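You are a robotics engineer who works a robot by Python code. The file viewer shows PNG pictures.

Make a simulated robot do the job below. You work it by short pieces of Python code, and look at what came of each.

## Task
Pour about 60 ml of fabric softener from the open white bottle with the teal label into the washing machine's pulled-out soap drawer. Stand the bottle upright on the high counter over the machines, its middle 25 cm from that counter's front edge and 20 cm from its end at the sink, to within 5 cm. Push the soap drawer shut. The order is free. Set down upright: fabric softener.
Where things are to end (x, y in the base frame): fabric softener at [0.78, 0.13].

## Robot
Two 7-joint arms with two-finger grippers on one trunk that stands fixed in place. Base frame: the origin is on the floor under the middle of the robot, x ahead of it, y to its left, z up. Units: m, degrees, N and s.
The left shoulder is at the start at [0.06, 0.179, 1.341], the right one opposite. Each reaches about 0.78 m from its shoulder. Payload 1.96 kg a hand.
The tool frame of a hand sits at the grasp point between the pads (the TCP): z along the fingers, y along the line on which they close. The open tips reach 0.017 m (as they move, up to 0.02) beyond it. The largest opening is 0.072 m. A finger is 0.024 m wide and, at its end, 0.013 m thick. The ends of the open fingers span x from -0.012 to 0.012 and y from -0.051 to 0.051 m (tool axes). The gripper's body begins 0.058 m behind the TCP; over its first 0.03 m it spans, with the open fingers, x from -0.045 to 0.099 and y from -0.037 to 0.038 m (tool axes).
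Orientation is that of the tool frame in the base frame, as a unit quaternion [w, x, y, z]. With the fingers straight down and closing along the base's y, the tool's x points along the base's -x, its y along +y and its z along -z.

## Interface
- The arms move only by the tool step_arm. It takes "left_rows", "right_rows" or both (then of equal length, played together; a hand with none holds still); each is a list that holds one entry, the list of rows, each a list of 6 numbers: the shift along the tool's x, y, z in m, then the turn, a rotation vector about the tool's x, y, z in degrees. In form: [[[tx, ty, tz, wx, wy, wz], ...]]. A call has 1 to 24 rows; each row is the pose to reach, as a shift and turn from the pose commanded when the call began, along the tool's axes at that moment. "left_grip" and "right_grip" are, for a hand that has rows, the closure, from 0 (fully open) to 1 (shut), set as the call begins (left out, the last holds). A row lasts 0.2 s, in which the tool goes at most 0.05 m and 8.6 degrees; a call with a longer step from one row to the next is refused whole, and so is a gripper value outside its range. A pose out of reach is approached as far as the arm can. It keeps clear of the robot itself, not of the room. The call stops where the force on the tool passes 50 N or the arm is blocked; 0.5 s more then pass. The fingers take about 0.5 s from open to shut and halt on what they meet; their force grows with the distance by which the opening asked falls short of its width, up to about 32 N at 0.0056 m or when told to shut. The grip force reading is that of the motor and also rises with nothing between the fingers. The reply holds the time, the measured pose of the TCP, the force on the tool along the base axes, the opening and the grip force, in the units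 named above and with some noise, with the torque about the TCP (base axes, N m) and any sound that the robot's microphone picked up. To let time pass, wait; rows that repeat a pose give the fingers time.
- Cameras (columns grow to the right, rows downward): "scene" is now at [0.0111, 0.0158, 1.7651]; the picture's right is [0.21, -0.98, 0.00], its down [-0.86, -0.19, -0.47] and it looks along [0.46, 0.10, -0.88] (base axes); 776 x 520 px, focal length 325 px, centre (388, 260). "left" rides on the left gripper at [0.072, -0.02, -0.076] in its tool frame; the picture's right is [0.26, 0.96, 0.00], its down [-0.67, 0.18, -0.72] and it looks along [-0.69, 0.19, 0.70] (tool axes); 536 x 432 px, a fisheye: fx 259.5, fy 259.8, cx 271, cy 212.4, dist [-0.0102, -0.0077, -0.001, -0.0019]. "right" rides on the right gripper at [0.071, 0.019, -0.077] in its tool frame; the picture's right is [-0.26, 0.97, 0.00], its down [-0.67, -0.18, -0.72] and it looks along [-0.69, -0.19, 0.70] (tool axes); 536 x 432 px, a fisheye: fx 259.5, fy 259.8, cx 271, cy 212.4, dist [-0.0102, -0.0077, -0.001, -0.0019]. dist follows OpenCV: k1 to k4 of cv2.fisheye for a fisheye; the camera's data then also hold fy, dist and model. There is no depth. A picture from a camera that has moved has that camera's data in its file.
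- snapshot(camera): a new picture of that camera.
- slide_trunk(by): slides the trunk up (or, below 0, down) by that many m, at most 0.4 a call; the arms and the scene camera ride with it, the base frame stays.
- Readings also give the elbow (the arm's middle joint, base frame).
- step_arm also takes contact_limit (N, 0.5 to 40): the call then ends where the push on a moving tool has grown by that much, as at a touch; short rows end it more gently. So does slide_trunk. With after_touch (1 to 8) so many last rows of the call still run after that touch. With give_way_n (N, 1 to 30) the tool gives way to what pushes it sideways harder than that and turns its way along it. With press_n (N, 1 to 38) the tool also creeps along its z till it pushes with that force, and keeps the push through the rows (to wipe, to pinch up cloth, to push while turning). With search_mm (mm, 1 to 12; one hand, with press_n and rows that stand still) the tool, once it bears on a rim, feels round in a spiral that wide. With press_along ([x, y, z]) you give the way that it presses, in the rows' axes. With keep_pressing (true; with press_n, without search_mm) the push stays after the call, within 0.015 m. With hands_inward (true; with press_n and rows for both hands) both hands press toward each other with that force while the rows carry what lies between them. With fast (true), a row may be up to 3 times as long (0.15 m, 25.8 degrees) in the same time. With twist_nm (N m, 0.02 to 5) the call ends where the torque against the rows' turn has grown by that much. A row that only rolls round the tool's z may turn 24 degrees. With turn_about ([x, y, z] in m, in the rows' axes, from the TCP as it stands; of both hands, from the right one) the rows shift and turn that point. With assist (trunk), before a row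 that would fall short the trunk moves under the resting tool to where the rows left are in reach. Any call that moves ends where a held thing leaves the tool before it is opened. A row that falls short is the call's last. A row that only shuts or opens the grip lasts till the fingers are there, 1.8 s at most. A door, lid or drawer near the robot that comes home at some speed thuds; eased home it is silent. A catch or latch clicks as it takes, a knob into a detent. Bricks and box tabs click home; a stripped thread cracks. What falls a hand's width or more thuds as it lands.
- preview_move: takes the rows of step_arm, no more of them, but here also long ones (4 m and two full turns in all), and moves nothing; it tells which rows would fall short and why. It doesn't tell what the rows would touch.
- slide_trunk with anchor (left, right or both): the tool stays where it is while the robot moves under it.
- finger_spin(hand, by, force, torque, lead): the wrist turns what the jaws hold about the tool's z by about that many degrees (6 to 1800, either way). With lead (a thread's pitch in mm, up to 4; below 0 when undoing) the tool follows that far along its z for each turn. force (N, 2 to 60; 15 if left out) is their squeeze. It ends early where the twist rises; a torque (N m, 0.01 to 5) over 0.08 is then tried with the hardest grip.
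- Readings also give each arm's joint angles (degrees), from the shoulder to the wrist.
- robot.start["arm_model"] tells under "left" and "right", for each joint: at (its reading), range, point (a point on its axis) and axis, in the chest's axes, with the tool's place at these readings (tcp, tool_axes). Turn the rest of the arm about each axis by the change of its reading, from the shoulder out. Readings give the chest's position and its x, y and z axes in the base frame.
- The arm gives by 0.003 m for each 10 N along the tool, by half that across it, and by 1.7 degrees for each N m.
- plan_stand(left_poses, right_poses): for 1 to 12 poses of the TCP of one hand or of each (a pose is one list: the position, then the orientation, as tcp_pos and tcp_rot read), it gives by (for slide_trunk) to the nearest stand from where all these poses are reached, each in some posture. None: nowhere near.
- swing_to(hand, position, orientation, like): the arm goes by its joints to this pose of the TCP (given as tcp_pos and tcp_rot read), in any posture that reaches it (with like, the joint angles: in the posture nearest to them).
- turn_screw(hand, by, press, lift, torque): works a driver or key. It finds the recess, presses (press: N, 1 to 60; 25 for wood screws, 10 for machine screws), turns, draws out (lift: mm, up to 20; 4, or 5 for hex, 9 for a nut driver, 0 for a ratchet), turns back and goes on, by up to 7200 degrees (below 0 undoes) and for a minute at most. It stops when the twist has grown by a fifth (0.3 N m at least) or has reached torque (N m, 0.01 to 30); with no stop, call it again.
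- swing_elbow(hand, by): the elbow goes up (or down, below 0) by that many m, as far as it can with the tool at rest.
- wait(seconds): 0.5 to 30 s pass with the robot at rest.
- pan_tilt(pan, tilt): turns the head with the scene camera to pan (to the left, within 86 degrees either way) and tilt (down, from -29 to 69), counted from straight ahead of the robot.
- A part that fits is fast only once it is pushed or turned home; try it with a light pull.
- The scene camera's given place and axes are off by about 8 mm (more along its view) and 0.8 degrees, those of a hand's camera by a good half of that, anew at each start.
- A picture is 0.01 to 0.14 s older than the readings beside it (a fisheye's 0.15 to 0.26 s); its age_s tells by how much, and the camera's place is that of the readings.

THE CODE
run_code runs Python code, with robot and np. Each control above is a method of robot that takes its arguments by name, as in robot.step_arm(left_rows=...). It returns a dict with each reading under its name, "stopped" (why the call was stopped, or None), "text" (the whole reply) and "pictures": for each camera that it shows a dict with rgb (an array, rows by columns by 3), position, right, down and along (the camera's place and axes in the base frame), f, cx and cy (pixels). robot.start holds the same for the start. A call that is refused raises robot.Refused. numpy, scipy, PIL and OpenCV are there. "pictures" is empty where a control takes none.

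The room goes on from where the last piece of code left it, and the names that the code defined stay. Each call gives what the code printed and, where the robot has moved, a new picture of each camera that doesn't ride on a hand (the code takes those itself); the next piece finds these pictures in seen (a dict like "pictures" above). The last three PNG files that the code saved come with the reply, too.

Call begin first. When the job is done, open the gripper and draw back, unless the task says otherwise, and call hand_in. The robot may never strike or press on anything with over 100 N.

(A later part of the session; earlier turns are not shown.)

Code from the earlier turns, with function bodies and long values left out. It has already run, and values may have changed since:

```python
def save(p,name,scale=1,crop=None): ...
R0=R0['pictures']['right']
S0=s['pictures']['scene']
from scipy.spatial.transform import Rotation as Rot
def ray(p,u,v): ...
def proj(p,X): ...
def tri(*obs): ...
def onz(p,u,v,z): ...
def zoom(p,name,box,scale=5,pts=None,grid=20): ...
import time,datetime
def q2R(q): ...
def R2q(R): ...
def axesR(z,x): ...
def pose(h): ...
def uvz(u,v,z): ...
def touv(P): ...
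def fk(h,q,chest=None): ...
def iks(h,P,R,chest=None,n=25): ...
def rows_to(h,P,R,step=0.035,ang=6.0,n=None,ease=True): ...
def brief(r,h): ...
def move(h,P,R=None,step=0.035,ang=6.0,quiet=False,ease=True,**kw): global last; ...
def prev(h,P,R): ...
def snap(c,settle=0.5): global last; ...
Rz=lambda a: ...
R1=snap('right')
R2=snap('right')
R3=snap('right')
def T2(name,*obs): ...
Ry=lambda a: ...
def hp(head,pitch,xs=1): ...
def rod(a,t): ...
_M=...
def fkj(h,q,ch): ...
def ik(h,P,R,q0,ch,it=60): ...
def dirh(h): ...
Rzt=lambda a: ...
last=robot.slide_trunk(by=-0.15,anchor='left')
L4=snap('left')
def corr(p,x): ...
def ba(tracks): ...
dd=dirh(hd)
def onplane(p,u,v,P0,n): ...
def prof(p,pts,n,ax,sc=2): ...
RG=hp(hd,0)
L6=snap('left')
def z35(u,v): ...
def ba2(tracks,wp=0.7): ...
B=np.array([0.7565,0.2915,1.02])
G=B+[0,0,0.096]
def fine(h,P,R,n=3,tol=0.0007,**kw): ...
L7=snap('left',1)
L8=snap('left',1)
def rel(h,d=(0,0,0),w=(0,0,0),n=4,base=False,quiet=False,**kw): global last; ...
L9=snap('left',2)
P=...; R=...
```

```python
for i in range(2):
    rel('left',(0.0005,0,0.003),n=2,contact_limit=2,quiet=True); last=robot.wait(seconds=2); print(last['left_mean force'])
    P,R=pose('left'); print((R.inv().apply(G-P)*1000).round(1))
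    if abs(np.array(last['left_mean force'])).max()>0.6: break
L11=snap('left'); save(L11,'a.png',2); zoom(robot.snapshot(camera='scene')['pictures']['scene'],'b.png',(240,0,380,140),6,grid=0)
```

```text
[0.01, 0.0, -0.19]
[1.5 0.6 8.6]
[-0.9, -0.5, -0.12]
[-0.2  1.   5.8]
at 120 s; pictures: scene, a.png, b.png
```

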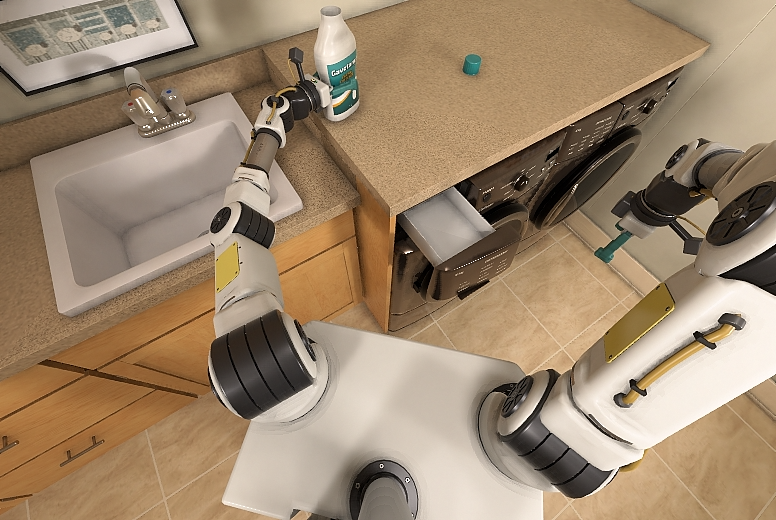

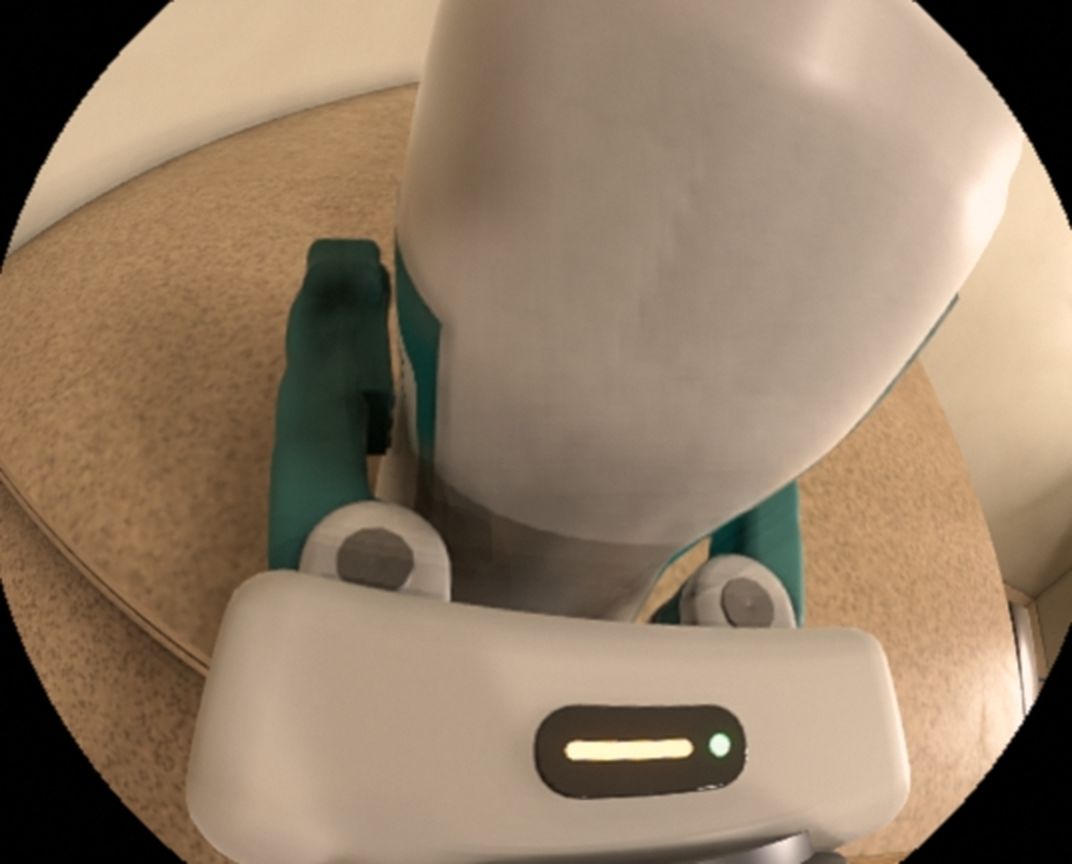

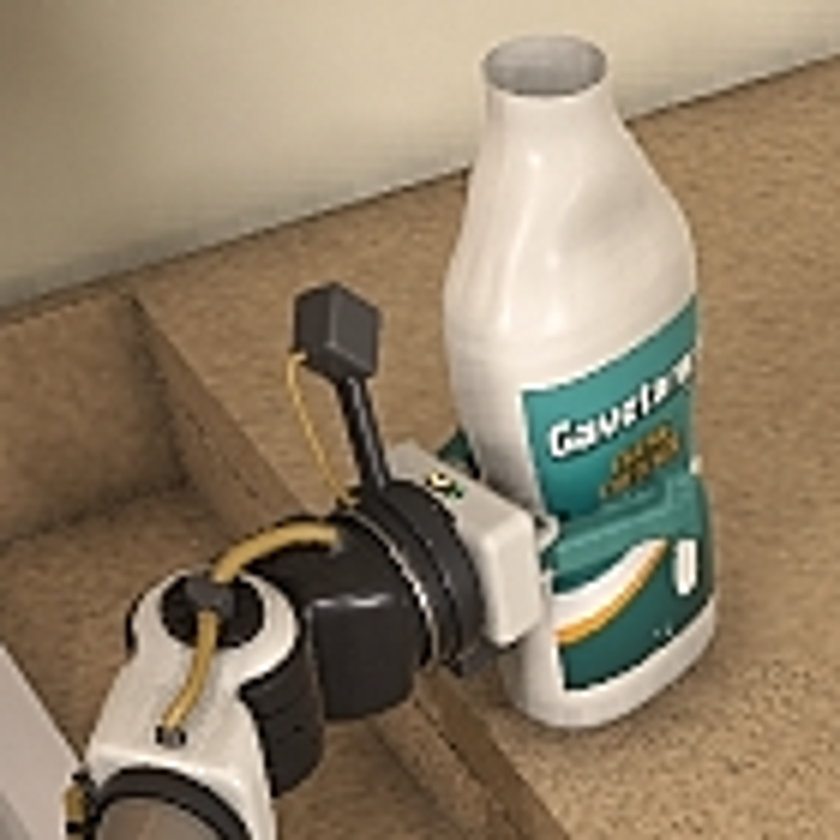

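```python
rel('left',(0,0.0005,0),n=3,left_grip=0.08); last=robot.wait(seconds=1); print(last['left_mean force'],last['left_finger_gap'],last['left_finger_force'])
rel('left',(0,0,0),n=4,left_grip=0.16); last=robot.wait(seconds=1); print(last['left_mean force'],last['left_finger_gap'],last['left_finger_force'])
rel('left',(0,0,0),n=5,left_grip=1.0); last=robot.wait(seconds=2); print(last['left_mean force'],last['left_finger_gap'],last['left_finger_force'],last['left_wrist_torque'])
L12=snap('left'); save(L12,'a.png',2); zoom(robot.snapshot(camera='scene')['pictures']['scene'],'b.png',(240,0,380,140),6,grid=0)
```

```text
left t 121.5 stop None p [0.7514, 0.2947, 1.1159] F [1.6, 1.0, 2.7] T [-0.11, -0.06, 0.02] gap 0.0693 13.4 q [42.5, 109.6, 118.2, 44.5, 139.2, -32.7, -81.9] el [0.2717, 0.3303, 1.1137]
   left joints allow a turn about the tool's z of [100.0, -260.0]
[0.82, 0.73, 1.86] 0.0693 12.7
left t 123.7 stop None p [0.751, 0.2946, 1.1159] F [1.2, 0.4, 1.1] T [-0.05, -0.32, 0.06] gap 0.0688 30.1 q [42.6, 109.6, 118.0, 44.7, 139.1, -32.6, -81.6] el [0.2717, 0.3303, 1.1137]
   left joints allow a turn about the tool's z of [100.0, -260.0]
[0.69, 0.6, 1.65] 0.0688 29.3
left t 125.9 stop None p [0.7509, 0.2947, 1.1159] F [-0.8, 1.1, 0.7] T [-0.03, 0.08, 0.02] gap 0.0688 29.7 q [42.6, 109.6, 118.0, 44.8, 139.1, -32.6, -81.6] el [0.2717, 0.3303, 1.1137]
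   left joints allow a turn about the tool's z of [100.0, -260.0]
[0.63, 0.45, 1.4] 0.0688 29.3 [0.08, -0.01, -0.09]
at 128 s; pictures: scene, a.png, b.png
```

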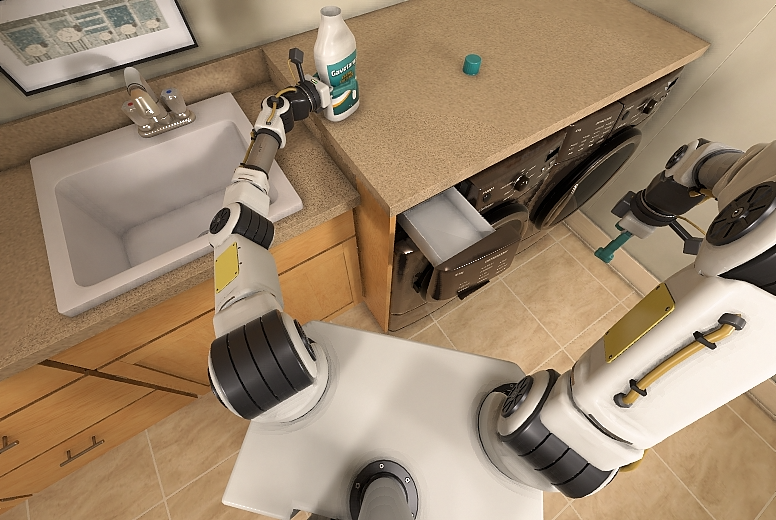

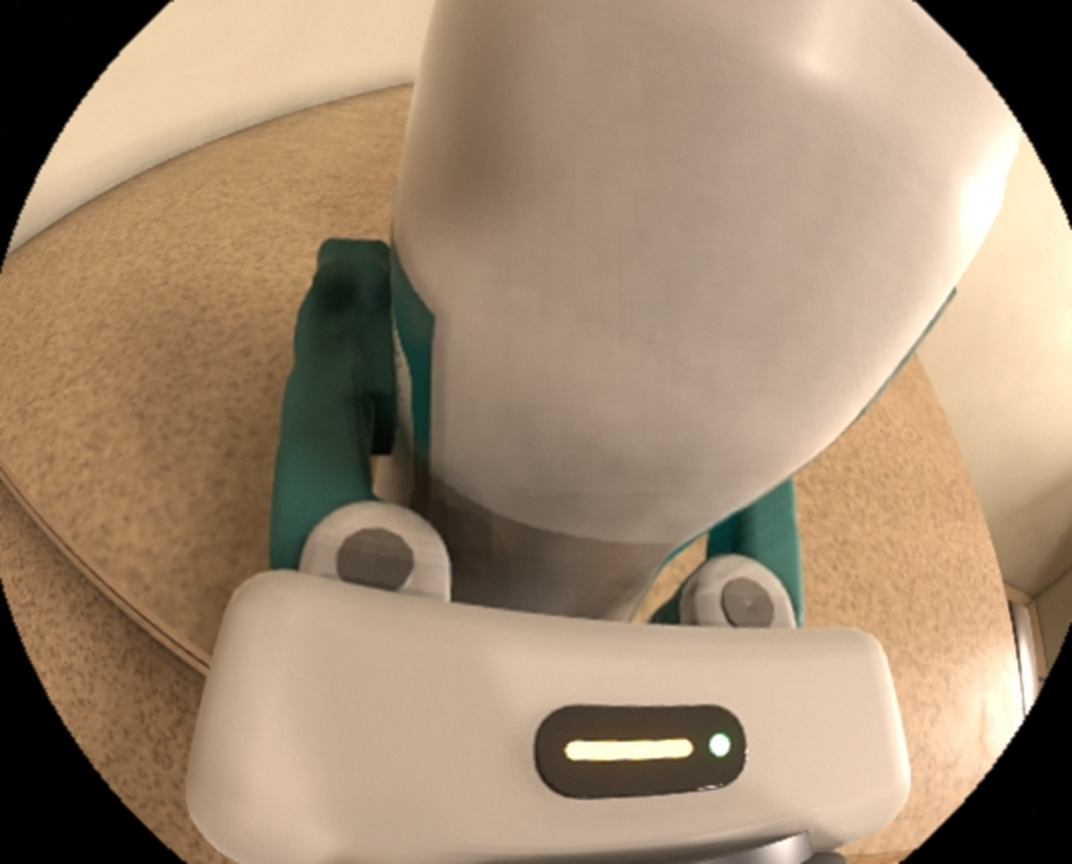

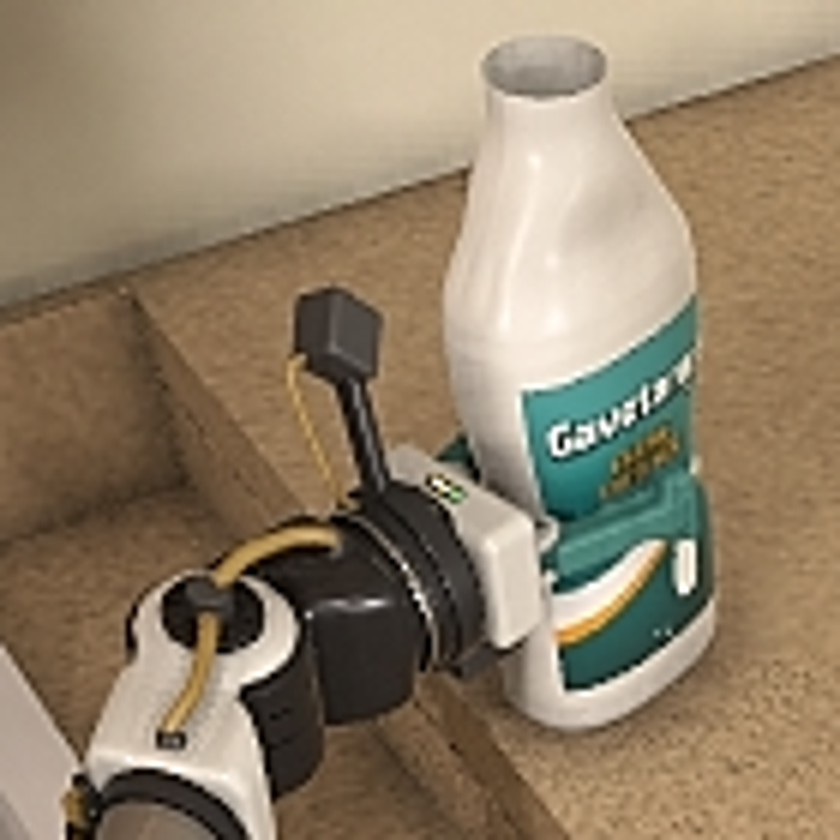

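```python
Pg,Rg=pose('left')
rel('left',(0,0,0.015),base=True,n=6); last=robot.wait(seconds=10); print(last['left_mean force'],last['left_finger_gap'],last['left_wrist_torque'],last['left_tcp_pos'],last['left_tcp_rot'])
L13=snap('left'); save(L13,'a.png',2); zoom(robot.snapshot(camera='scene')['pictures']['scene'],'b.png',(240,0,380,140),6,grid=0)
```

```text
left t 130.8 stop None p [0.7499, 0.2944, 1.1301] F [-0.1, 0.9, -6.1] T [-0.02, 0.05, -0.05] gap 0.0688 29.6 q [43.6, 108.2, 117.1, 46.8, 138.4, -31.6, -78.9] el [0.2737, 0.3357, 1.1247]
   left joints allow a turn about the tool's z of [100.0, -260.0]
[0.08, -0.02, -6.04] 0.0688 [-0.01, 0.02, -0.01] [0.7499, 0.2942, 1.13] [0.171, 0.688, -0.174, 0.684]
at 141 s; pictures: scene, a.png, b.png
```

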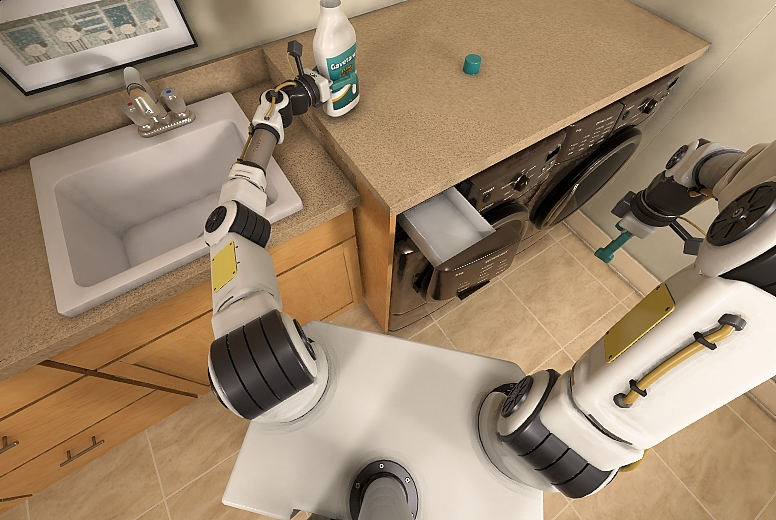

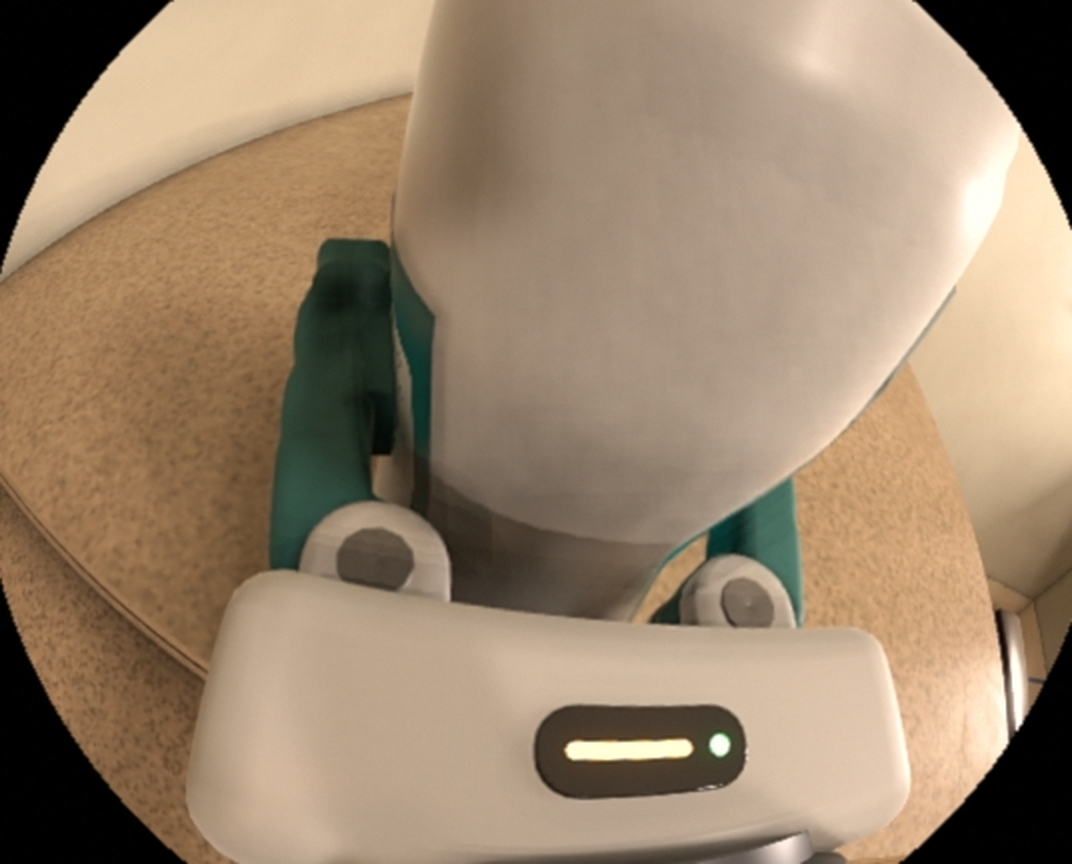

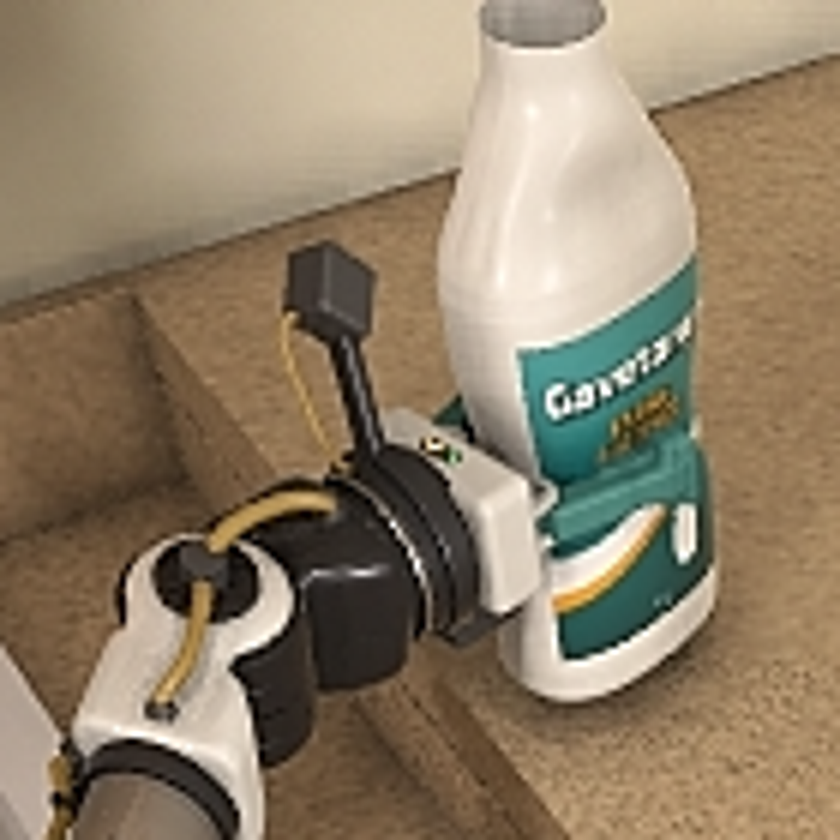

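```python
def weigh(n=2,sec=30):
    global last
    F=[]
    for i in range(n):
        last=robot.wait(seconds=sec);F.append(last['left_mean force'])
    F=np.array(F);print('weigh',F[:,2],F.mean(0).round(3));return -F[:,2].mean()
t0=time.time();W0=weigh(3);print(time.time()-t0)
# shape model
zs=np.array([0,.008,.055,.095,.135,.17,.186,.225,.24]);aw=np.array([.05,.057,.057,.050,.057,.057,.048,.021,.020]);bw=np.array([.027,.032,.032,.028,.032,.032,.029,.021,.020])
g=np.stack(np.meshgrid(np.arange(.001,.24,.002),np.arange(-.039,.04,.002),np.arange(-.059,.06,.002),indexing='ij'),-1).reshape(-1,3)
ex=np.interp(g[:,0],[0,.17,.225],[2.6,2.6,2])
ins=(abs(g[:,1])/(np.interp(g[:,0],zs,bw)-.001))**ex+(abs(g[:,2])/(np.interp(g[:,0],zs,aw)-.001))**ex<1
g=g[ins];print('vol',len(g)*.008)
for th in range(66,92,2):
    c,s_=np.cos(np.radians(th)),np.sin(np.radians(th))
    print(th,round(((g[:,0]*c+g[:,1]*s_)<.24*c-.019*s_).sum()*.008),round(((g[:,0]*c+g[:,2]*s_)<.24*c-.019*s_).sum()*.008),end=' | ')
print()
LIP=np.array([0.1415,-0.020,0.006])
def pourpose(head,th,lip,spin=0):
    R=hp(head,0)*Rzt(-th)*Rot.from_euler('x',spin,degrees=True); return np.array(lip)-R.apply(LIP),R
ch=np.array(last['chest position'])
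for head in (-45,-30,-15):
    q=np.array(last['left_joint angles'])
    for th,z in ((0,1.26),(30,1.18),(60,1.08),(80,1.01)):
        P,R=pourpose(head,th,uvz(-0.095,0.15,z)); q,e,ps=ik('left',P,R,q,ch); print(head,th,P.round(3),q.round(0),round(e,3),ps[3].round(2),ps[5].round(2))
```

```text
weigh [-5.99 -6.02 -6.  ] [-0.007 -0.023 -6.003]
154.66889071464539
vol 1146.976
66 1016 953 | 68 992 926 | 70 966 891 | 72 934 847 | 74 896 795 | 76 843 738 | 78 767 677 | 80 671 618 | 82 565 558 | 84 457 498 | 86 352 440 | 88 248 381 | 90 132 311 | 
-45 0 [ 0.479 -0.076  1.118] [ 44.  78.  71. 129. 153.  43. -57.] 0.0 [0.28 0.34 1.24] [0.35 0.06 1.12]
-45 30 [ 0.43  -0.124  1.067] [ 38.  99.  68. 129. 150.  51. -46.] 0.0 [0.29 0.32 1.14] [0.3  0.01 1.07]
-45 60 [ 0.399 -0.156  1.027] [ 36. 118.  66. 125. 143.  50. -29.] 0.0 [0.27 0.29 1.05] [ 0.27 -0.02  1.03]
-45 80 [ 0.392 -0.163  1.005] [ 40. 128.  65. 123. 138.  46. -14.] 0.0 [0.24 0.28 1.01] [ 0.26 -0.03  1.01]
-30 0 [ 0.482 -0.081  1.118] [  44.  120.   84.  129.  161.   52. -108.] 0.086 [0.25 0.32 1.06] [0.32 0.01 1.12]
-30 30 [ 0.448 -0.14   1.067] [ 37. 146.  84. 123. 148.  52. -91.] 0.001 [0.2  0.24 0.97] [ 0.28 -0.05  1.07]
-30 60 [ 0.425 -0.178  1.027] [ 30. 152.  83. 116. 136.  51. -55.] 0.001 [0.19 0.21 0.95] [ 0.26 -0.08  1.03]
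-30 80 [ 0.42  -0.187  1.005] [ 29. 152.  81. 112. 132.  51. -30.] 0.001 [0.19 0.21 0.95] [ 0.26 -0.09  1.01]
-15 0 [ 0.486 -0.084  1.118] [  27.  152.  105.  126.  146.   52. -135.] 0.269 [0.2  0.21 0.96] [ 0.31 -0.03  1.13]
-15 30 [ 0.468 -0.15   1.067] [ 12. 152. 107. 114. 132.  52. -94.] 0.313 [0.2  0.18 0.96] [ 0.29 -0.1   1.08]
-15 60 [ 0.457 -0.193  1.027] [ -1. 152. 114. 103. 123.  52. -55.] 0.348 [0.2  0.14 0.96] [ 0.29 -0.14  1.05]
-15 80 [ 0.454 -0.203  1.005] [ -4. 152. 114.  99. 120.  52. -30.] 0.34 [0.2  0.14 0.96] [ 0.29 -0.15  1.03]
at 231 s; pictures: scene
```

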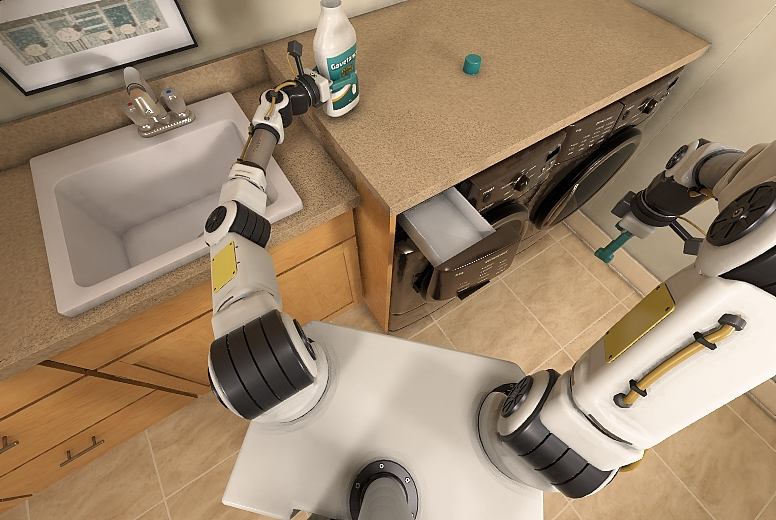

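```python
def prevpath(h,poses):
    p0,R0_=pose(h)
    rows=[list(map(float,np.r_[R0_.inv().apply(P-p0),np.degrees((R0_.inv()*R).as_rotvec())])) for P,R in poses]
    return robot.preview_move(**{h+'_rows':[rows]})['text']
for head in (-45,-55,-65):
    poses=[(np.array([0.73,0.29,1.16]),hp(-28,0)),(np.array([0.62,0.14,1.16]),hp(-40,0))]
    for th,z in ((0,1.29),(30,1.21),(60,1.10),(72,1.04),(80,1.01),(87,1.005)):
        poses.append(pourpose(head,th,uvz(-0.095,0.15,z)))
    print(head,prevpath('left',poses))
    q=np.array(last['left_joint angles'])
    for P,R in poses:
        q,e,ps=ik('left',P,R,q,ch); print('   ',P.round(3),q.round(0),round(e,3),ps[3].round(2),ps[5].round(2))
print(onz(seen['scene'],310,322,1.09),onz(seen['scene'],515,362,1.09))
```

```text
-45 left hand would fall short: row 7 (row 7: the arm would meet the robot's body; short by 0.005 m and 4.0 degrees; another posture of the arm reaches the last pose; with assist the robot looks for a place from which the rows are in reach)
    [0.73 0.29 1.16] [ 51. 107. 112.  59. 136. -27. -69.] 0.001 [0.25 0.36 1.13] [0.56 0.38 1.16]
    [0.62 0.14 1.16] [ 67. 101.  93. 102. 130.  -8. -50.] 0.0 [0.2  0.41 1.14] [0.48 0.26 1.16]
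    [ 0.479 -0.076  1.148] [ 43.  65.  72. 130. 155.  45. -47.] 0.0 [0.27 0.32 1.29] [0.35 0.06 1.15]
    [ 0.43  -0.124  1.097] [ 37.  92.  72. 131. 157.  52. -45.] 0.002 [0.3  0.32 1.17] [0.3  0.01 1.1 ]
    [ 0.399 -0.156  1.047] [ 35. 115.  69. 128. 147.  52. -30.] 0.001 [0.28 0.29 1.07] [ 0.27 -0.02  1.05]
    [ 0.393 -0.162  1.015] [ 37. 123.  66. 124. 141.  49. -20.] 0.0 [0.25 0.29 1.03] [ 0.26 -0.03  1.02]
    [ 0.392 -0.163  1.005] [ 39. 127.  65. 123. 138.  46. -13.] 0.0 [0.24 0.28 1.02] [ 0.26 -0.03  1.01]
    [ 0.392 -0.163  1.018] [ 40. 129.  66. 124. 141.  46. -11.] 0.0 [0.24 0.28 1.01] [ 0.26 -0.03  1.02]
-55 every row is in reach
    [0.73 0.29 1.16] [ 51. 107. 112.  59. 136. -27. -69.] 0.001 [0.25 0.36 1.13] [0.56 0.38 1.16]
    [0.62 0.14 1.16] [ 67. 101.  93. 102. 130.  -8. -50.] 0.0 [0.2  0.41 1.14] [0.48 0.26 1.16]
    [ 0.477 -0.073  1.148] [ 49.  75.  76. 127. 141.  28. -43.] 0.0 [0.26 0.36 1.25] [0.37 0.08 1.15]
    [ 0.421 -0.112  1.097] [ 44.  89.  71. 132. 147.  37. -35.] 0.0 [0.28 0.34 1.18] [0.31 0.04 1.1 ]
    [ 0.385 -0.137  1.047] [ 44. 109.  65. 131. 144.  38. -23.] 0.0 [0.26 0.33 1.09] [0.28 0.02 1.05]
    [ 0.378 -0.142  1.015] [ 46. 119.  62. 128. 138.  35. -15.] 0.0 [0.24 0.32 1.05] [0.27 0.01 1.02]
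    [ 0.376 -0.143  1.005] [ 49. 123.  60. 127. 136.  32.  -9.] 0.0 [0.23 0.32 1.03] [0.27 0.01 1.01]
    [ 0.377 -0.143  1.018] [ 49. 124.  62. 128. 141.  32.  -7.] 0.0 [0.23 0.32 1.03] [0.27 0.01 1.02]
-65 every row is in reach
    [0.73 0.29 1.16] [ 51. 107. 112.  59. 136. -27. -69.] 0.001 [0.25 0.36 1.13] [0.56 0.38 1.16]
    [0.62 0.14 1.16] [ 67. 101.  93. 102. 130.  -8. -50.] 0.0 [0.2  0.41 1.14] [0.48 0.26 1.16]
    [ 0.476 -0.069  1.148] [ 54.  95.  84. 122. 129.   4. -46.] 0.001 [0.25 0.38 1.17] [0.4  0.1  1.15]
    [ 0.415 -0.098  1.097] [ 53.  98.  74. 131. 139.  16. -35.] 0.0 [0.25 0.37 1.14] [0.34 0.07 1.1 ]
    [ 0.374 -0.117  1.047] [ 55. 113.  65. 132. 143.  18. -27.] 0.0 [0.23 0.36 1.07] [0.29 0.05 1.05]
    [ 0.367 -0.12   1.015] [ 59. 122.  60. 129. 142.  13. -23.] 0.0 [0.2  0.35 1.03] [0.29 0.05 1.02]
    [ 0.365 -0.121  1.005] [ 61. 126.  59. 128. 144.  11. -20.] 0.0 [0.19 0.35 1.02] [0.29 0.05 1.01]
    [ 0.365 -0.121  1.018] [ 61. 124.  61. 130. 149.  13. -16.] 0.0 [0.19 0.35 1.03] [0.29 0.05 1.02]
[0.1454 0.1772 1.09  ] [ 0.1526 -0.157   1.09  ]
at 231 s; pictures: scene
```

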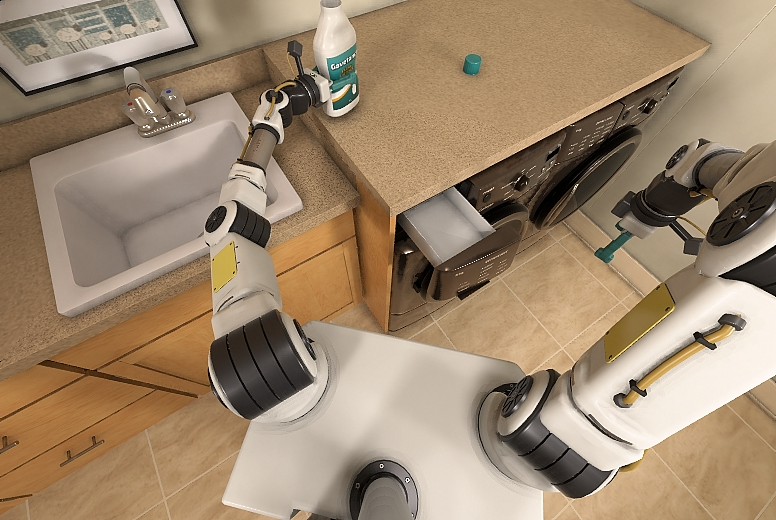

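```python
HEAD=-57
move('left',[0.73,0.28,1.17],hp(-28,0),step=0.015)
move('left',[0.62,0.14,1.17],hp(-42,0),step=0.018,ang=3)
P,R=pourpose(HEAD,0,uvz(-0.10,0.15,1.31)); move('left',P,R,step=0.018,ang=3)
L14=snap('left'); save(L14,'a.png',1.5)
```

```text
left t 232.7 stop None p [0.732, 0.2811, 1.1714] F [-0.1, -0.4, -5.6] T [-0.01, 0.04, -0.03] gap 0.0688 29.4 q [51.4, 105.0, 110.7, 61.2, 135.3, -25.0, -66.7] el [0.2506, 0.3652, 1.1328]
   left joints allow a turn about the tool's z of [110.0, -250.0]
   err mm [2.  1.1 1.4] deg 0.22
left t 237.1 stop None p [0.619, 0.1396, 1.1693] F [-0.1, 0.9, -6.2] T [0.03, 0.03, -0.03] gap 0.0688 29.0 q [66.6, 99.1, 93.8, 101.3, 137.1, -9.5, -54.7] el [0.1966, 0.4083, 1.148]
   left joints allow a turn about the tool's z of [140.0, -250.0]
   err mm [-1.  -0.4 -0.7] deg 0.47
left t 242.6 stop None p [0.4719, -0.0754, 1.1676] F [0.2, -0.5, -5.6] T [0.05, -0.01, 0.0] gap 0.0688 29.2 q [51.8, 79.0, 81.5, 127.2, 146.9, 21.7, -51.5] el [0.2515, 0.3675, 1.2384]
   left joints allow a turn about the tool's z of [170.0, -240.0]
   err mm [-1.4  0.2 -0.9] deg 0.38
at 243 s; pictures: scene, a.png
```

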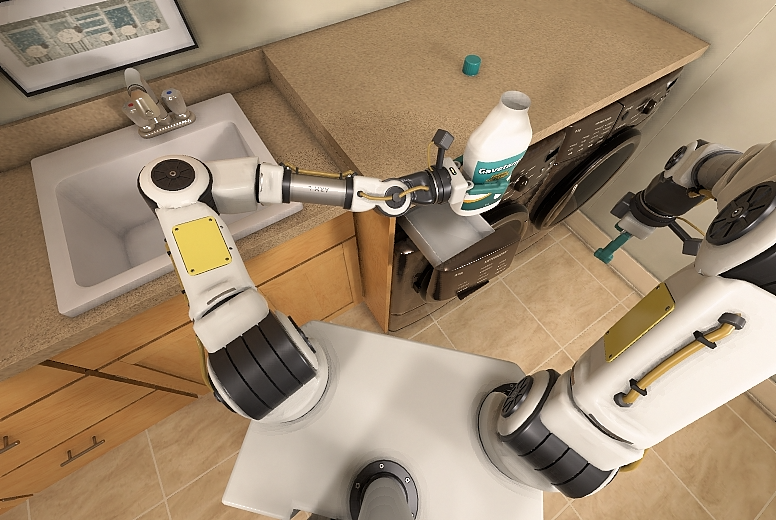

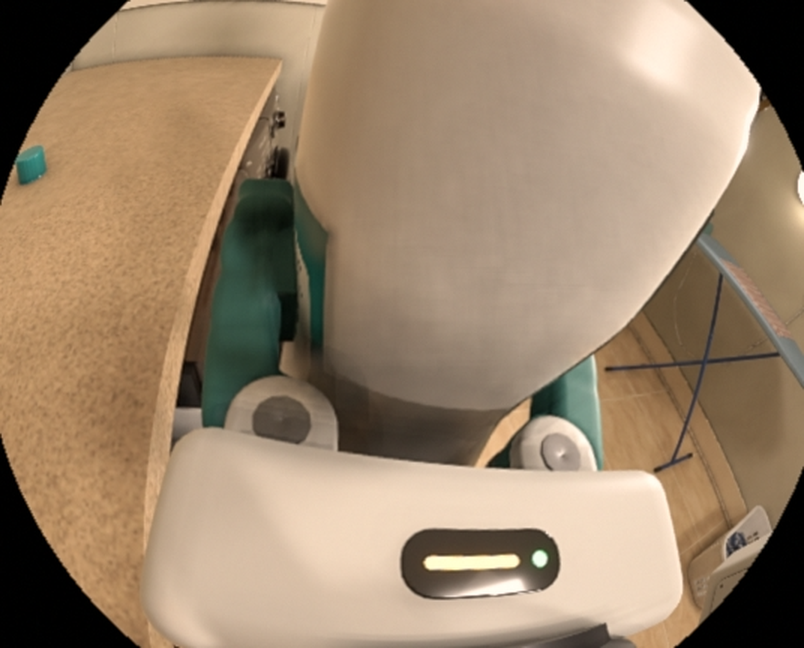

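```python
ch=np.array(last['chest position'])
Pr,Rr=R0['tcp']
camR={k:Rr.inv().apply(R0[k]) for k in('right','down','along')};camR['position']=Rr.inv().apply(R0['position']-Pr)
def camat(P,R):
    o={k:R0[k] for k in('f','fy','cx','cy','dist','model')}
    for k in('right','down','along'):o[k]=R.apply(camR[k])
    o['position']=P+R.apply(camR['position']);return o
def free(u,v):
    if np.hypot(u-271,v-212)>260 or v<12: return False
    return (v<125) or (210<u<325 and v<295) or (u<325 and v<170)
targets=[uvz(-0.10,0.15,1.02),uvz(-0.13,0.15,1.02),uvz(-0.10,0.15,0.95),uvz(-0.08,0.15,0.89),uvz(-0.04,0.14,0.89),uvz(-0.16,0.15,0.98)]
hpts=np.array([[x,y,z] for x,y,z in [(0,.056,.017),(0,-.056,.017),(0,0,0),(.1,.02,-.06),(.1,.02,-.09),(-.045,.04,-.06),(-.045,-.04,-.06),(.04,.04,-.06),(.04,-.04,-.06),(0,0,-.13),(0,0,-.188)]])
rng=np.random.default_rng(1);res=[];q0=np.array(last['right_joint angles']);rg=_M['right'][5]
lip=targets[0]
for i in range(60000):
    cam=uvz(rng.uniform(-.16,0.0),rng.uniform(.3,.42),rng.uniform(1.05,1.17))
    R=Rot.from_quat(rng.normal(size=4))
    al=R.apply(camR['along']);d=lip-[0,0,.05]-cam;d/=np.linalg.norm(d)
    if al@d<0.75: continue
    P=cam-R.apply(camR['position']);wr=P+R.apply([0,0,-.188])
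    if np.linalg.norm(wr-ch-[.058,-.179,0])>0.56: continue
    H=np.array([touv(x) for x in P+R.apply(hpts)])
    if H[:,1].min()<0.275 or H[:,2].min()<1.02 or ((H[:,0]>-0.06)&(H[:,2]<1.07)).any(): continue
    c=camat(P,R)
    if not all(free(*proj(c,t)) for t in targets): continue
    q,e,ps=ik('right',P,R,q0,ch,30)
    if e<2e-3: res.append((touv(cam)[0]-0.5*np.linalg.norm(cam-lip),P,R,q,touv(cam),ps))
res.sort(key=lambda a:-a[0]);print(len(res))
for a in res[:10]: print(a[4],a[1].round(3),a[2].as_matrix()[:,2].round(2),a[2].as_matrix()[:,0].round(2),a[3].round(0),a[5][3].round(2),proj(camat(a[1],a[2]),lip).round())
print(q0)
```

```text
0
[ 28.3  22.    3.7 103.1  -1.7  54.8 -82. ]
at 243 s; pictures: none, as the robot has not moved
```

```python
res=[];cnt=np.zeros(5,int)
for i in range(20000):
    cam=uvz(rng.uniform(-.24,0.0),rng.uniform(.3,.45),rng.uniform(1.03,1.2))
    d=lip-[0,0,.05]-cam;d/=np.linalg.norm(d)
    # tool direction in which the target should be seen
    a=np.radians(rng.uniform(10,50));t=np.array([-np.sin(a),rng.uniform(-.45,.1),np.cos(a)]);t/=np.linalg.norm(t)
    ax=np.cross(t,d);R=Rot.from_rotvec(d*rng.uniform(-np.pi,np.pi))*Rot.from_rotvec(ax/np.linalg.norm(ax)*np.arccos(t@d))
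    P=cam-R.apply(camR['position']);wr=P+R.apply([0,0,-.188])
    if np.linalg.norm(wr-ch-[.058,-.179,0])>0.575: cnt[0]+=1;continue
    H=np.array([touv(x) for x in P+R.apply(hpts)])
    if H[:,1].min()<0.26 or H[:,2].min()<1.0 or ((H[:,0]>-0.06)&(H[:,2]<1.06)).any(): cnt[1]+=1;continue
    c=camat(P,R)
    if not all(free(*proj(c,t)) for t in targets[:5]): cnt[2]+=1;continue
    q,e,ps=ik('right',P,R,q0,ch,30)
    if e<2e-3: res.append((touv(cam)[0]-0.5*np.linalg.norm(cam-lip),P,R,q,touv(cam),ps))
    else: cnt[3]+=1
res.sort(key=lambda a:-a[0]);print(len(res),cnt)
for a in res[:12]: print(a[4],a[1].round(3),a[2].as_matrix()[:,2].round(2),a[2].as_matrix()[:,0].round(2),a[3].round(0),a[5][3].round(2),proj(camat(a[1],a[2]),lip).round())
```

```text
7 [14403  4616   385   589     0]
[-0.166   0.4011  1.1189] [ 0.588 -0.21   1.06 ] [ 0.31  0.5  -0.81] [ 0.91 -0.41  0.1 ] [  48.   56.   51.   82.   -8.   45. -169.] [ 0.24 -0.34  1.33] [254. 263.]
[-0.2068  0.4057  1.1251] [ 0.578 -0.233  1.072] [ 0.32  0.43 -0.84] [ 0.78 -0.63 -0.02] [  40.   44.   33.   85.   11.   45. -165.] [ 0.23 -0.3   1.37] [282. 259.]
[-0.226   0.3905  1.0842] [ 0.558 -0.23   1.043] [ 0.18  0.45 -0.87] [ 0.64 -0.73 -0.24] [  36.   47.   29.   83.   11.   51. -151.] [ 0.25 -0.3   1.36] [286. 256.]
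[-0.2353  0.3912  1.18  ] [ 0.546 -0.258  1.108] [ 0.22  0.18 -0.96] [ 0.73 -0.69  0.04] [  33.   33.   25.   88.   -0.   51. -149.] [ 0.21 -0.26  1.4 ] [249. 254.]
[-0.2364  0.4179  1.1266] [ 0.568 -0.26   1.079] [ 0.51  0.62 -0.59] [ 0.85 -0.48  0.23] [  74.   76.   78.   92.  -30.   40. -169.] [ 0.17 -0.42  1.25] [257. 244.]
[-0.2316  0.4035  1.1973] [ 0.563 -0.268  1.12 ] [ 0.53  0.37 -0.76] [ 0.83 -0.38  0.39] [  70.   51.   69.   97.  -23.   34. -169.] [ 0.16 -0.37  1.35] [226. 253.]
[-0.2372  0.4163  1.1479] [ 0.561 -0.262  1.098] [ 0.45  0.58 -0.68] [ 0.86 -0.47  0.17] [  71.   64.   71.   91.  -19.   43. -169.] [ 0.17 -0.4   1.3 ] [261. 229.]
at 243 s; pictures: none, as the robot has not moved
```

```python
def free2(u,v):
    if np.hypot(u-271,v-212)>250 or v<12: return False
    return (v<110) or ((u<150 or u>400) and v<290) or ((u<215 or u>350) and v<230)
res=[];seeds=[q0,q0+[0,0,0,0,0,0,180],np.array([40,70,60,90,90,-50,0]),np.array([40,90,80,90,-90,-50,0]),np.array([40,90,80,90,150,-60,0]),np.array([40,90,80,90,-150,-60,0]),np.array([50,90,80,90,0,40,90])]
for i in range(4000):
    cam=uvz(rng.uniform(-.13,0.03),rng.uniform(.3,.42),rng.uniform(1.08,1.2))
    R=hp(rng.uniform(30,110),rng.uniform(0,45))*Rzt(rng.uniform(-50,50))
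    P=cam-R.apply(camR['position']);wr=P+R.apply([0,0,-.188])
    if np.linalg.norm(wr-ch-[.058,-.179,0])>0.575: continue
    H=np.array([touv(x) for x in P+R.apply(hpts)])
    if H[:,1].min()<0.25 or H[:,2].min()<1.01 or ((H[:,0]>-0.06)&(H[:,2]<1.06)).any(): continue
    c=camat(P,R);f1=all(free(*proj(c,t)) for t in targets[:5]);f2=all(free2(*proj(c,t)) for t in targets[:5])
    if not(f1 or f2): continue
    for sd in seeds:
        q,e,ps=ik('right',P,R,sd,ch,40)
        if e<2e-3 and ps[3][2]>1.0: res.append((touv(cam)[0]-0.5*np.linalg.norm(cam-lip),P,R,q,touv(cam),ps,f1,f2));break
res.sort(key=lambda a:-a[0]);print(len(res))
for a in res[:12]: print(a[4],a[1].round(3),a[2].as_matrix()[:,2].round(2),a[2].as_matrix()[:,0].round(2),a[3].round(0),a[5][3].round(2),proj(camat(a[1],a[2]),lip).round(),a[6:])
```

```text
39
[-0.0454  0.3908  1.1867] [ 0.645 -0.152  1.108] [ 0.13  0.8  -0.58] [0.73 0.32 0.61] [ 33.  87.  90.  37. 145. -80. -38.] [ 0.31 -0.3   1.21] [220. 245.] (True, False)
[-0.0809  0.3166  1.1822] [ 0.631 -0.176  1.074] [ 0.53  0.48 -0.7 ] [0.26 0.69 0.68] [12. 43.  3. 84. 61. 39. 62.] [ 0.26 -0.22  1.37] [ 52. 235.] (False, True)
[-0.0668  0.3674  1.1811] [ 0.649 -0.171  1.079] [ 0.18  0.8  -0.57] [0.22 0.54 0.81] [ 35.  93.  95.  39. 138. -78. -74.] [ 0.3  -0.31  1.18] [110. 197.] (False, True)
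[-0.0874  0.3344  1.1784] [ 0.618 -0.181  1.071] [ 0.16  0.71 -0.68] [0.11 0.68 0.73] [ 46.  90.  91.  58. 134. -72. -74.] [ 0.27 -0.35  1.2 ] [100. 143.] (False, True)
[-0.1005  0.3059  1.1835] [ 0.612 -0.18   1.075] [ 0.42  0.6  -0.68] [0.07 0.73 0.68] [17. 45.  5. 82. 56. 49. 53.] [ 0.27 -0.24  1.36] [ 62. 168.] (False, True)
[-0.1001  0.3238  1.168 ] [ 0.622 -0.174  1.061] [ 0.31  0.75 -0.58] [-0.    0.61  0.79] [ 52.  95.  93.  69. 131. -60. -78.] [ 0.25 -0.37  1.17] [ 71. 162.] (False, True)
[-0.1093  0.3065  1.1687] [ 0.588 -0.183  1.06 ] [ 0.01  0.72 -0.7 ] [-0.13  0.69  0.71] [ 46.  90.  90.  58. 135. -81. -89.] [ 0.27 -0.35  1.19] [137.  73.] (True, True)
[-0.0984  0.313   1.1982] [ 0.639 -0.168  1.095] [ 0.57  0.66 -0.49] [-0.03  0.61  0.79] [25. 47. 17. 82. 68. 45. 40.] [ 0.27 -0.26  1.35] [ 47. 231.] (False, True)
[-0.1092  0.3031  1.1826] [ 0.63  -0.152  1.085] [ 0.58  0.74 -0.34] [-0.09  0.48  0.88] [32. 52. 25. 85. 75. 46. 30.] [ 0.27 -0.29  1.33] [ 56. 251.] (False, True)
[-0.112   0.3161  1.18  ] [ 0.61  -0.19   1.072] [ 0.13  0.72 -0.68] [-0.24  0.69  0.69] [ 46.  91.  93.  57. 133. -76. -95.] [ 0.27 -0.35  1.19] [103.  76.] (True, True)
[-0.107   0.3274  1.1895] [ 0.608 -0.179  1.083] [ 0.1   0.81 -0.58] [-0.09  0.59  0.8 ] [ 45.  93.  95.  55. 138. -78. -88.] [ 0.27 -0.35  1.18] [127. 125.] (True, True)
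[-0.1204  0.3385  1.1396] [ 0.581 -0.204  1.036] [-0.06  0.77 -0.64] [0.08 0.64 0.77] [ 44.  94.  89.  49. 139. -88. -85.] [ 0.28 -0.34  1.17] [142.  64.] (True, True)
at 243 s; pictures: none, as the robot has not moved
```

```python
PO=np.array([0.565,-0.24,1.06]);RO=axesR([0.24,0.45,-0.86],[0.66,-0.72,-0.17])
print(prev('right',PO,RO))
if 'every row' in prev('right',PO,RO):
    move('right',PO,RO,step=0.025,ang=5); R4=snap('right'); save(R4,'a.png',2)
```

```text
every row is in reach
right t 248.7 stop None p [0.5646, -0.2398, 1.0588] F [0.5, -0.4, -0.6] T [0.0, 0.0, 0.0] gap 0.0722 0.0 q [40.3, 45.3, 32.5, 84.2, 9.9, 49.7, -153.5] el [0.2352, -0.3036, 1.3622]
   right joints allow a turn about the tool's z of [340.0, -40.0]
   err mm [-0.4  0.2 -1.2] deg 0.22
at 249 s; pictures: scene, a.png
```

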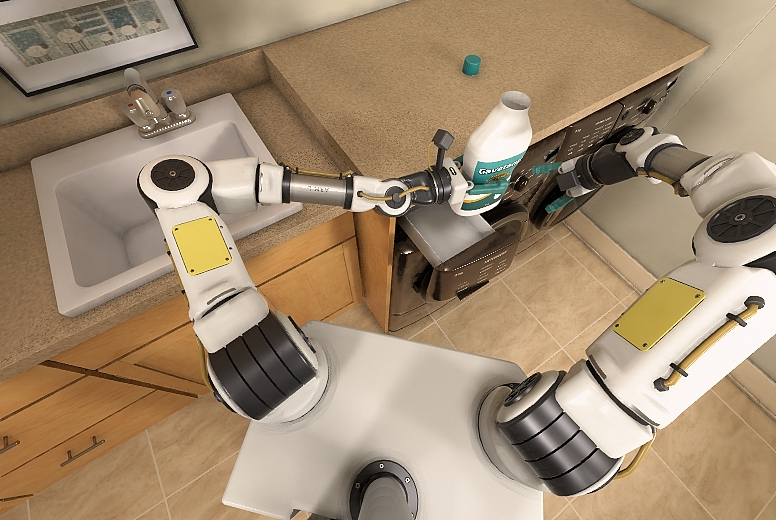

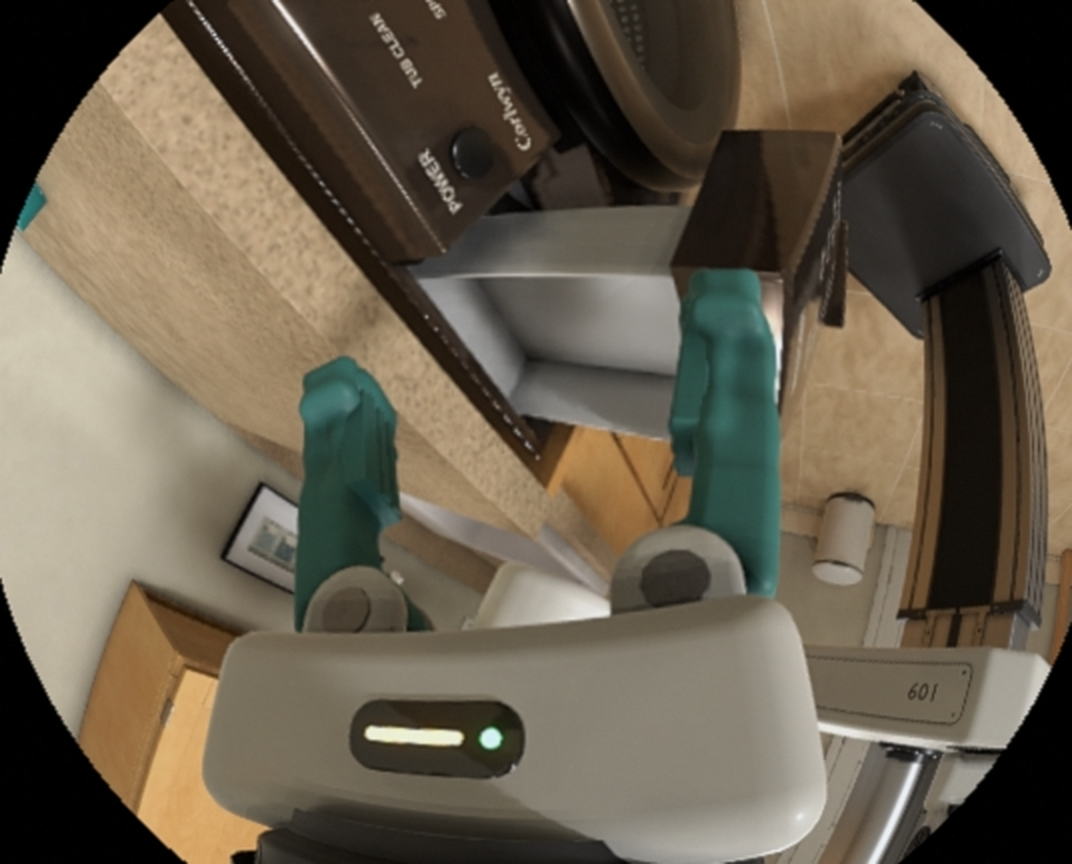

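```python
tracksR={
'panel top back right':[(R1,350,261),(R2,457,413),(R3,529,298),(R4,671,268)],
'panel top front right':[(R0,441,268),(R1,324,194),(R2,432,350),(R3,567,224),(R4,780,270)],
'panel top back left':[(R1,724,166),(R2,823,342),(R3,815,417)],
'panel bottom front right':[(R2,448,229),(R3,572,141),(R4,840,133)],
'floor back right':[(R1,506,396),(R2,575,494),(R3,487,444)],
'floor back left':[(R1,673,368),(R3,624,484),(R4,526,359)],
'handle left':[(R0,518,68),(R1,578,52),(R2,672,171),(R4,843,327)],
'handle right':[(R0,474,151),(R1,453,89),(R2,541,200),(R3,654,175)],
'power':[(R0,571,347),(R1,385,363),(R2,465,473),(R3,414,361),(R4,471,151)],
'ctr low corner':[(R0,819,168),(R2,832,514),(R4,551,493)],
'ctr top corner':[(R0,840,188),(R4,538,537)],
'window':[(R2,849,809),(R1,846,794)],
}
xR,ptsR=ba(tracksR)
for z in (0.935,0.945,0.955):
    print(z,'right wall',[touv(onz(corr(p,xR),u/2,v/2,z))[:2].tolist() for p,u,v in [(R0,509,262),(R1,402,245),(R2,508,402),(R4,660,276),(R4,430,277)]])
    print(z,'left wall',[touv(onz(corr(p,xR),u/2,v/2,z))[:2].tolist() for p,u,v in [(R0,616,101),(R0,775,213),(R1,660,180),(R4,660,438),(R4,530,417)]])
def lipnow(): P,R=pose('left'); return P+R.apply(LIP)
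def tiltnow(): return np.degrees(np.arccos(pose('left')[1].as_matrix()[2,0]))
for th,z in ((20,1.25),(40,1.18),(60,1.11)):
    P,R=pourpose(HEAD,th,uvz(-0.10,0.15,z)); move('left',P,R,step=0.015,ang=2.5)
R5=snap('right'); L15=snap('left'); save(R5,'a.png',2); save(L15,'b.png',1.5); print(touv(lipnow()),tiltnow())
```

```text
rms 1.4011756033132245 0.7813952641090768 [0.35 0.22 0.35] [-0.0007  0.0066 -0.0036]
panel top back right [ 0.5302 -0.1893  0.9527] [-0.1585  0.2606  0.9527]
panel top front right [ 0.4966 -0.2203  0.9468] [-0.2041  0.2588  0.9468]
panel top back left [ 0.3677 -0.0295  0.9543] [-0.1604  0.0327  0.9543]
panel bottom front right [ 0.4818 -0.2363  0.8253] [-0.2259  0.2596  0.8253]
floor back right [ 0.6318 -0.0327  0.8952] [0.0242 0.2217 0.8952]
floor back left [0.5434 0.0904 0.8749] [0.0486 0.0721 0.8749]
handle left [ 0.3622 -0.1177  0.8158] [-0.2267  0.0912  0.8158]
handle right [ 0.4329 -0.1858  0.8177] [-0.2248  0.1893  0.8177]
power [ 0.6415 -0.1405  0.9039] [-0.0452  0.3047  0.9039]
ctr low corner [0.4654 0.1018 0.9735] [0.0016 0.0088 0.9735]
ctr top corner [0.4618 0.0977 1.0164] [-0.0039  0.0093  1.0164]
window [0.9666 0.9196 1.2601] [ 0.9342 -0.215   1.2601]
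0.935 right wall [[-0.1525, 0.2318], [-0.1501, 0.2319], [-0.143, 0.2332], [-0.1434, 0.2396], [0.0104, 0.2379]]
0.935 left wall [[-0.1503, 0.0634], [0.0194, 0.0639], [-0.1497, 0.0674], [-0.1068, 0.0804], [0.0123, 0.0742]]
0.945 right wall [[-0.1543, 0.2268], [-0.1539, 0.2277], [-0.1518, 0.2297], [-0.1488, 0.2489], [-0.0041, 0.2475]]
0.945 left wall [[-0.1522, 0.0626], [0.0132, 0.0631], [-0.1533, 0.0687], [-0.1143, 0.0992], [-0.0023, 0.0934]]
0.955 right wall [[-0.1562, 0.222], [-0.1575, 0.2234], [-0.1606, 0.2263], [-0.1541, 0.2584], [-0.0185, 0.257]]
0.955 left wall [[-0.1541, 0.0618], [0.0071, 0.0623], [-0.157, 0.0701], [-0.1219, 0.1181], [-0.0169, 0.1126]]
left t 252.2 stop None p [0.4334, -0.1013, 1.1227] F [-0.8, -0.3, -5.4] T [0.08, -0.05, 0.01] gap 0.0688 29.0 q [47.5, 85.5, 75.2, 132.1, 148.8, 30.8, -42.0] el [0.2673, 0.3554, 1.203]
   left joints allow a turn about the tool's z of [170.0, -240.0]
   err mm [-0.3  0.  -1.2] deg 0.27
left t 254.9 stop None p [0.4026, -0.1251, 1.0851] F [-0.8, -1.2, -5.4] T [0.06, -0.13, 0.01] gap 0.0688 29.4 q [44.9, 97.7, 71.3, 133.8, 150.0, 35.4, -36.6] el [0.2708, 0.3454, 1.1387]
   left joints allow a turn about the tool's z of [170.0, -230.0]
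   err mm [ 1.6 -2.5  0.6] deg 0.35
left t 257.9 stop None p [0.3783, -0.1348, 1.0558] F [-0.1, -0.4, -6.2] T [0.17, -0.13, 0.01] gap 0.0688 29.2 q [47.1, 111.6, 66.8, 133.6, 147.3, 34.1, -28.6] el [0.2507, 0.3346, 1.0796]
   left joints allow a turn about the tool's z of [180.0, -230.0]
   err mm [-0.6  2.1 -0.8] deg 0.18
[-0.0989  0.1482  1.1091] 60.03867284932734
at 259 s; pictures: scene, a.png, b.png
```

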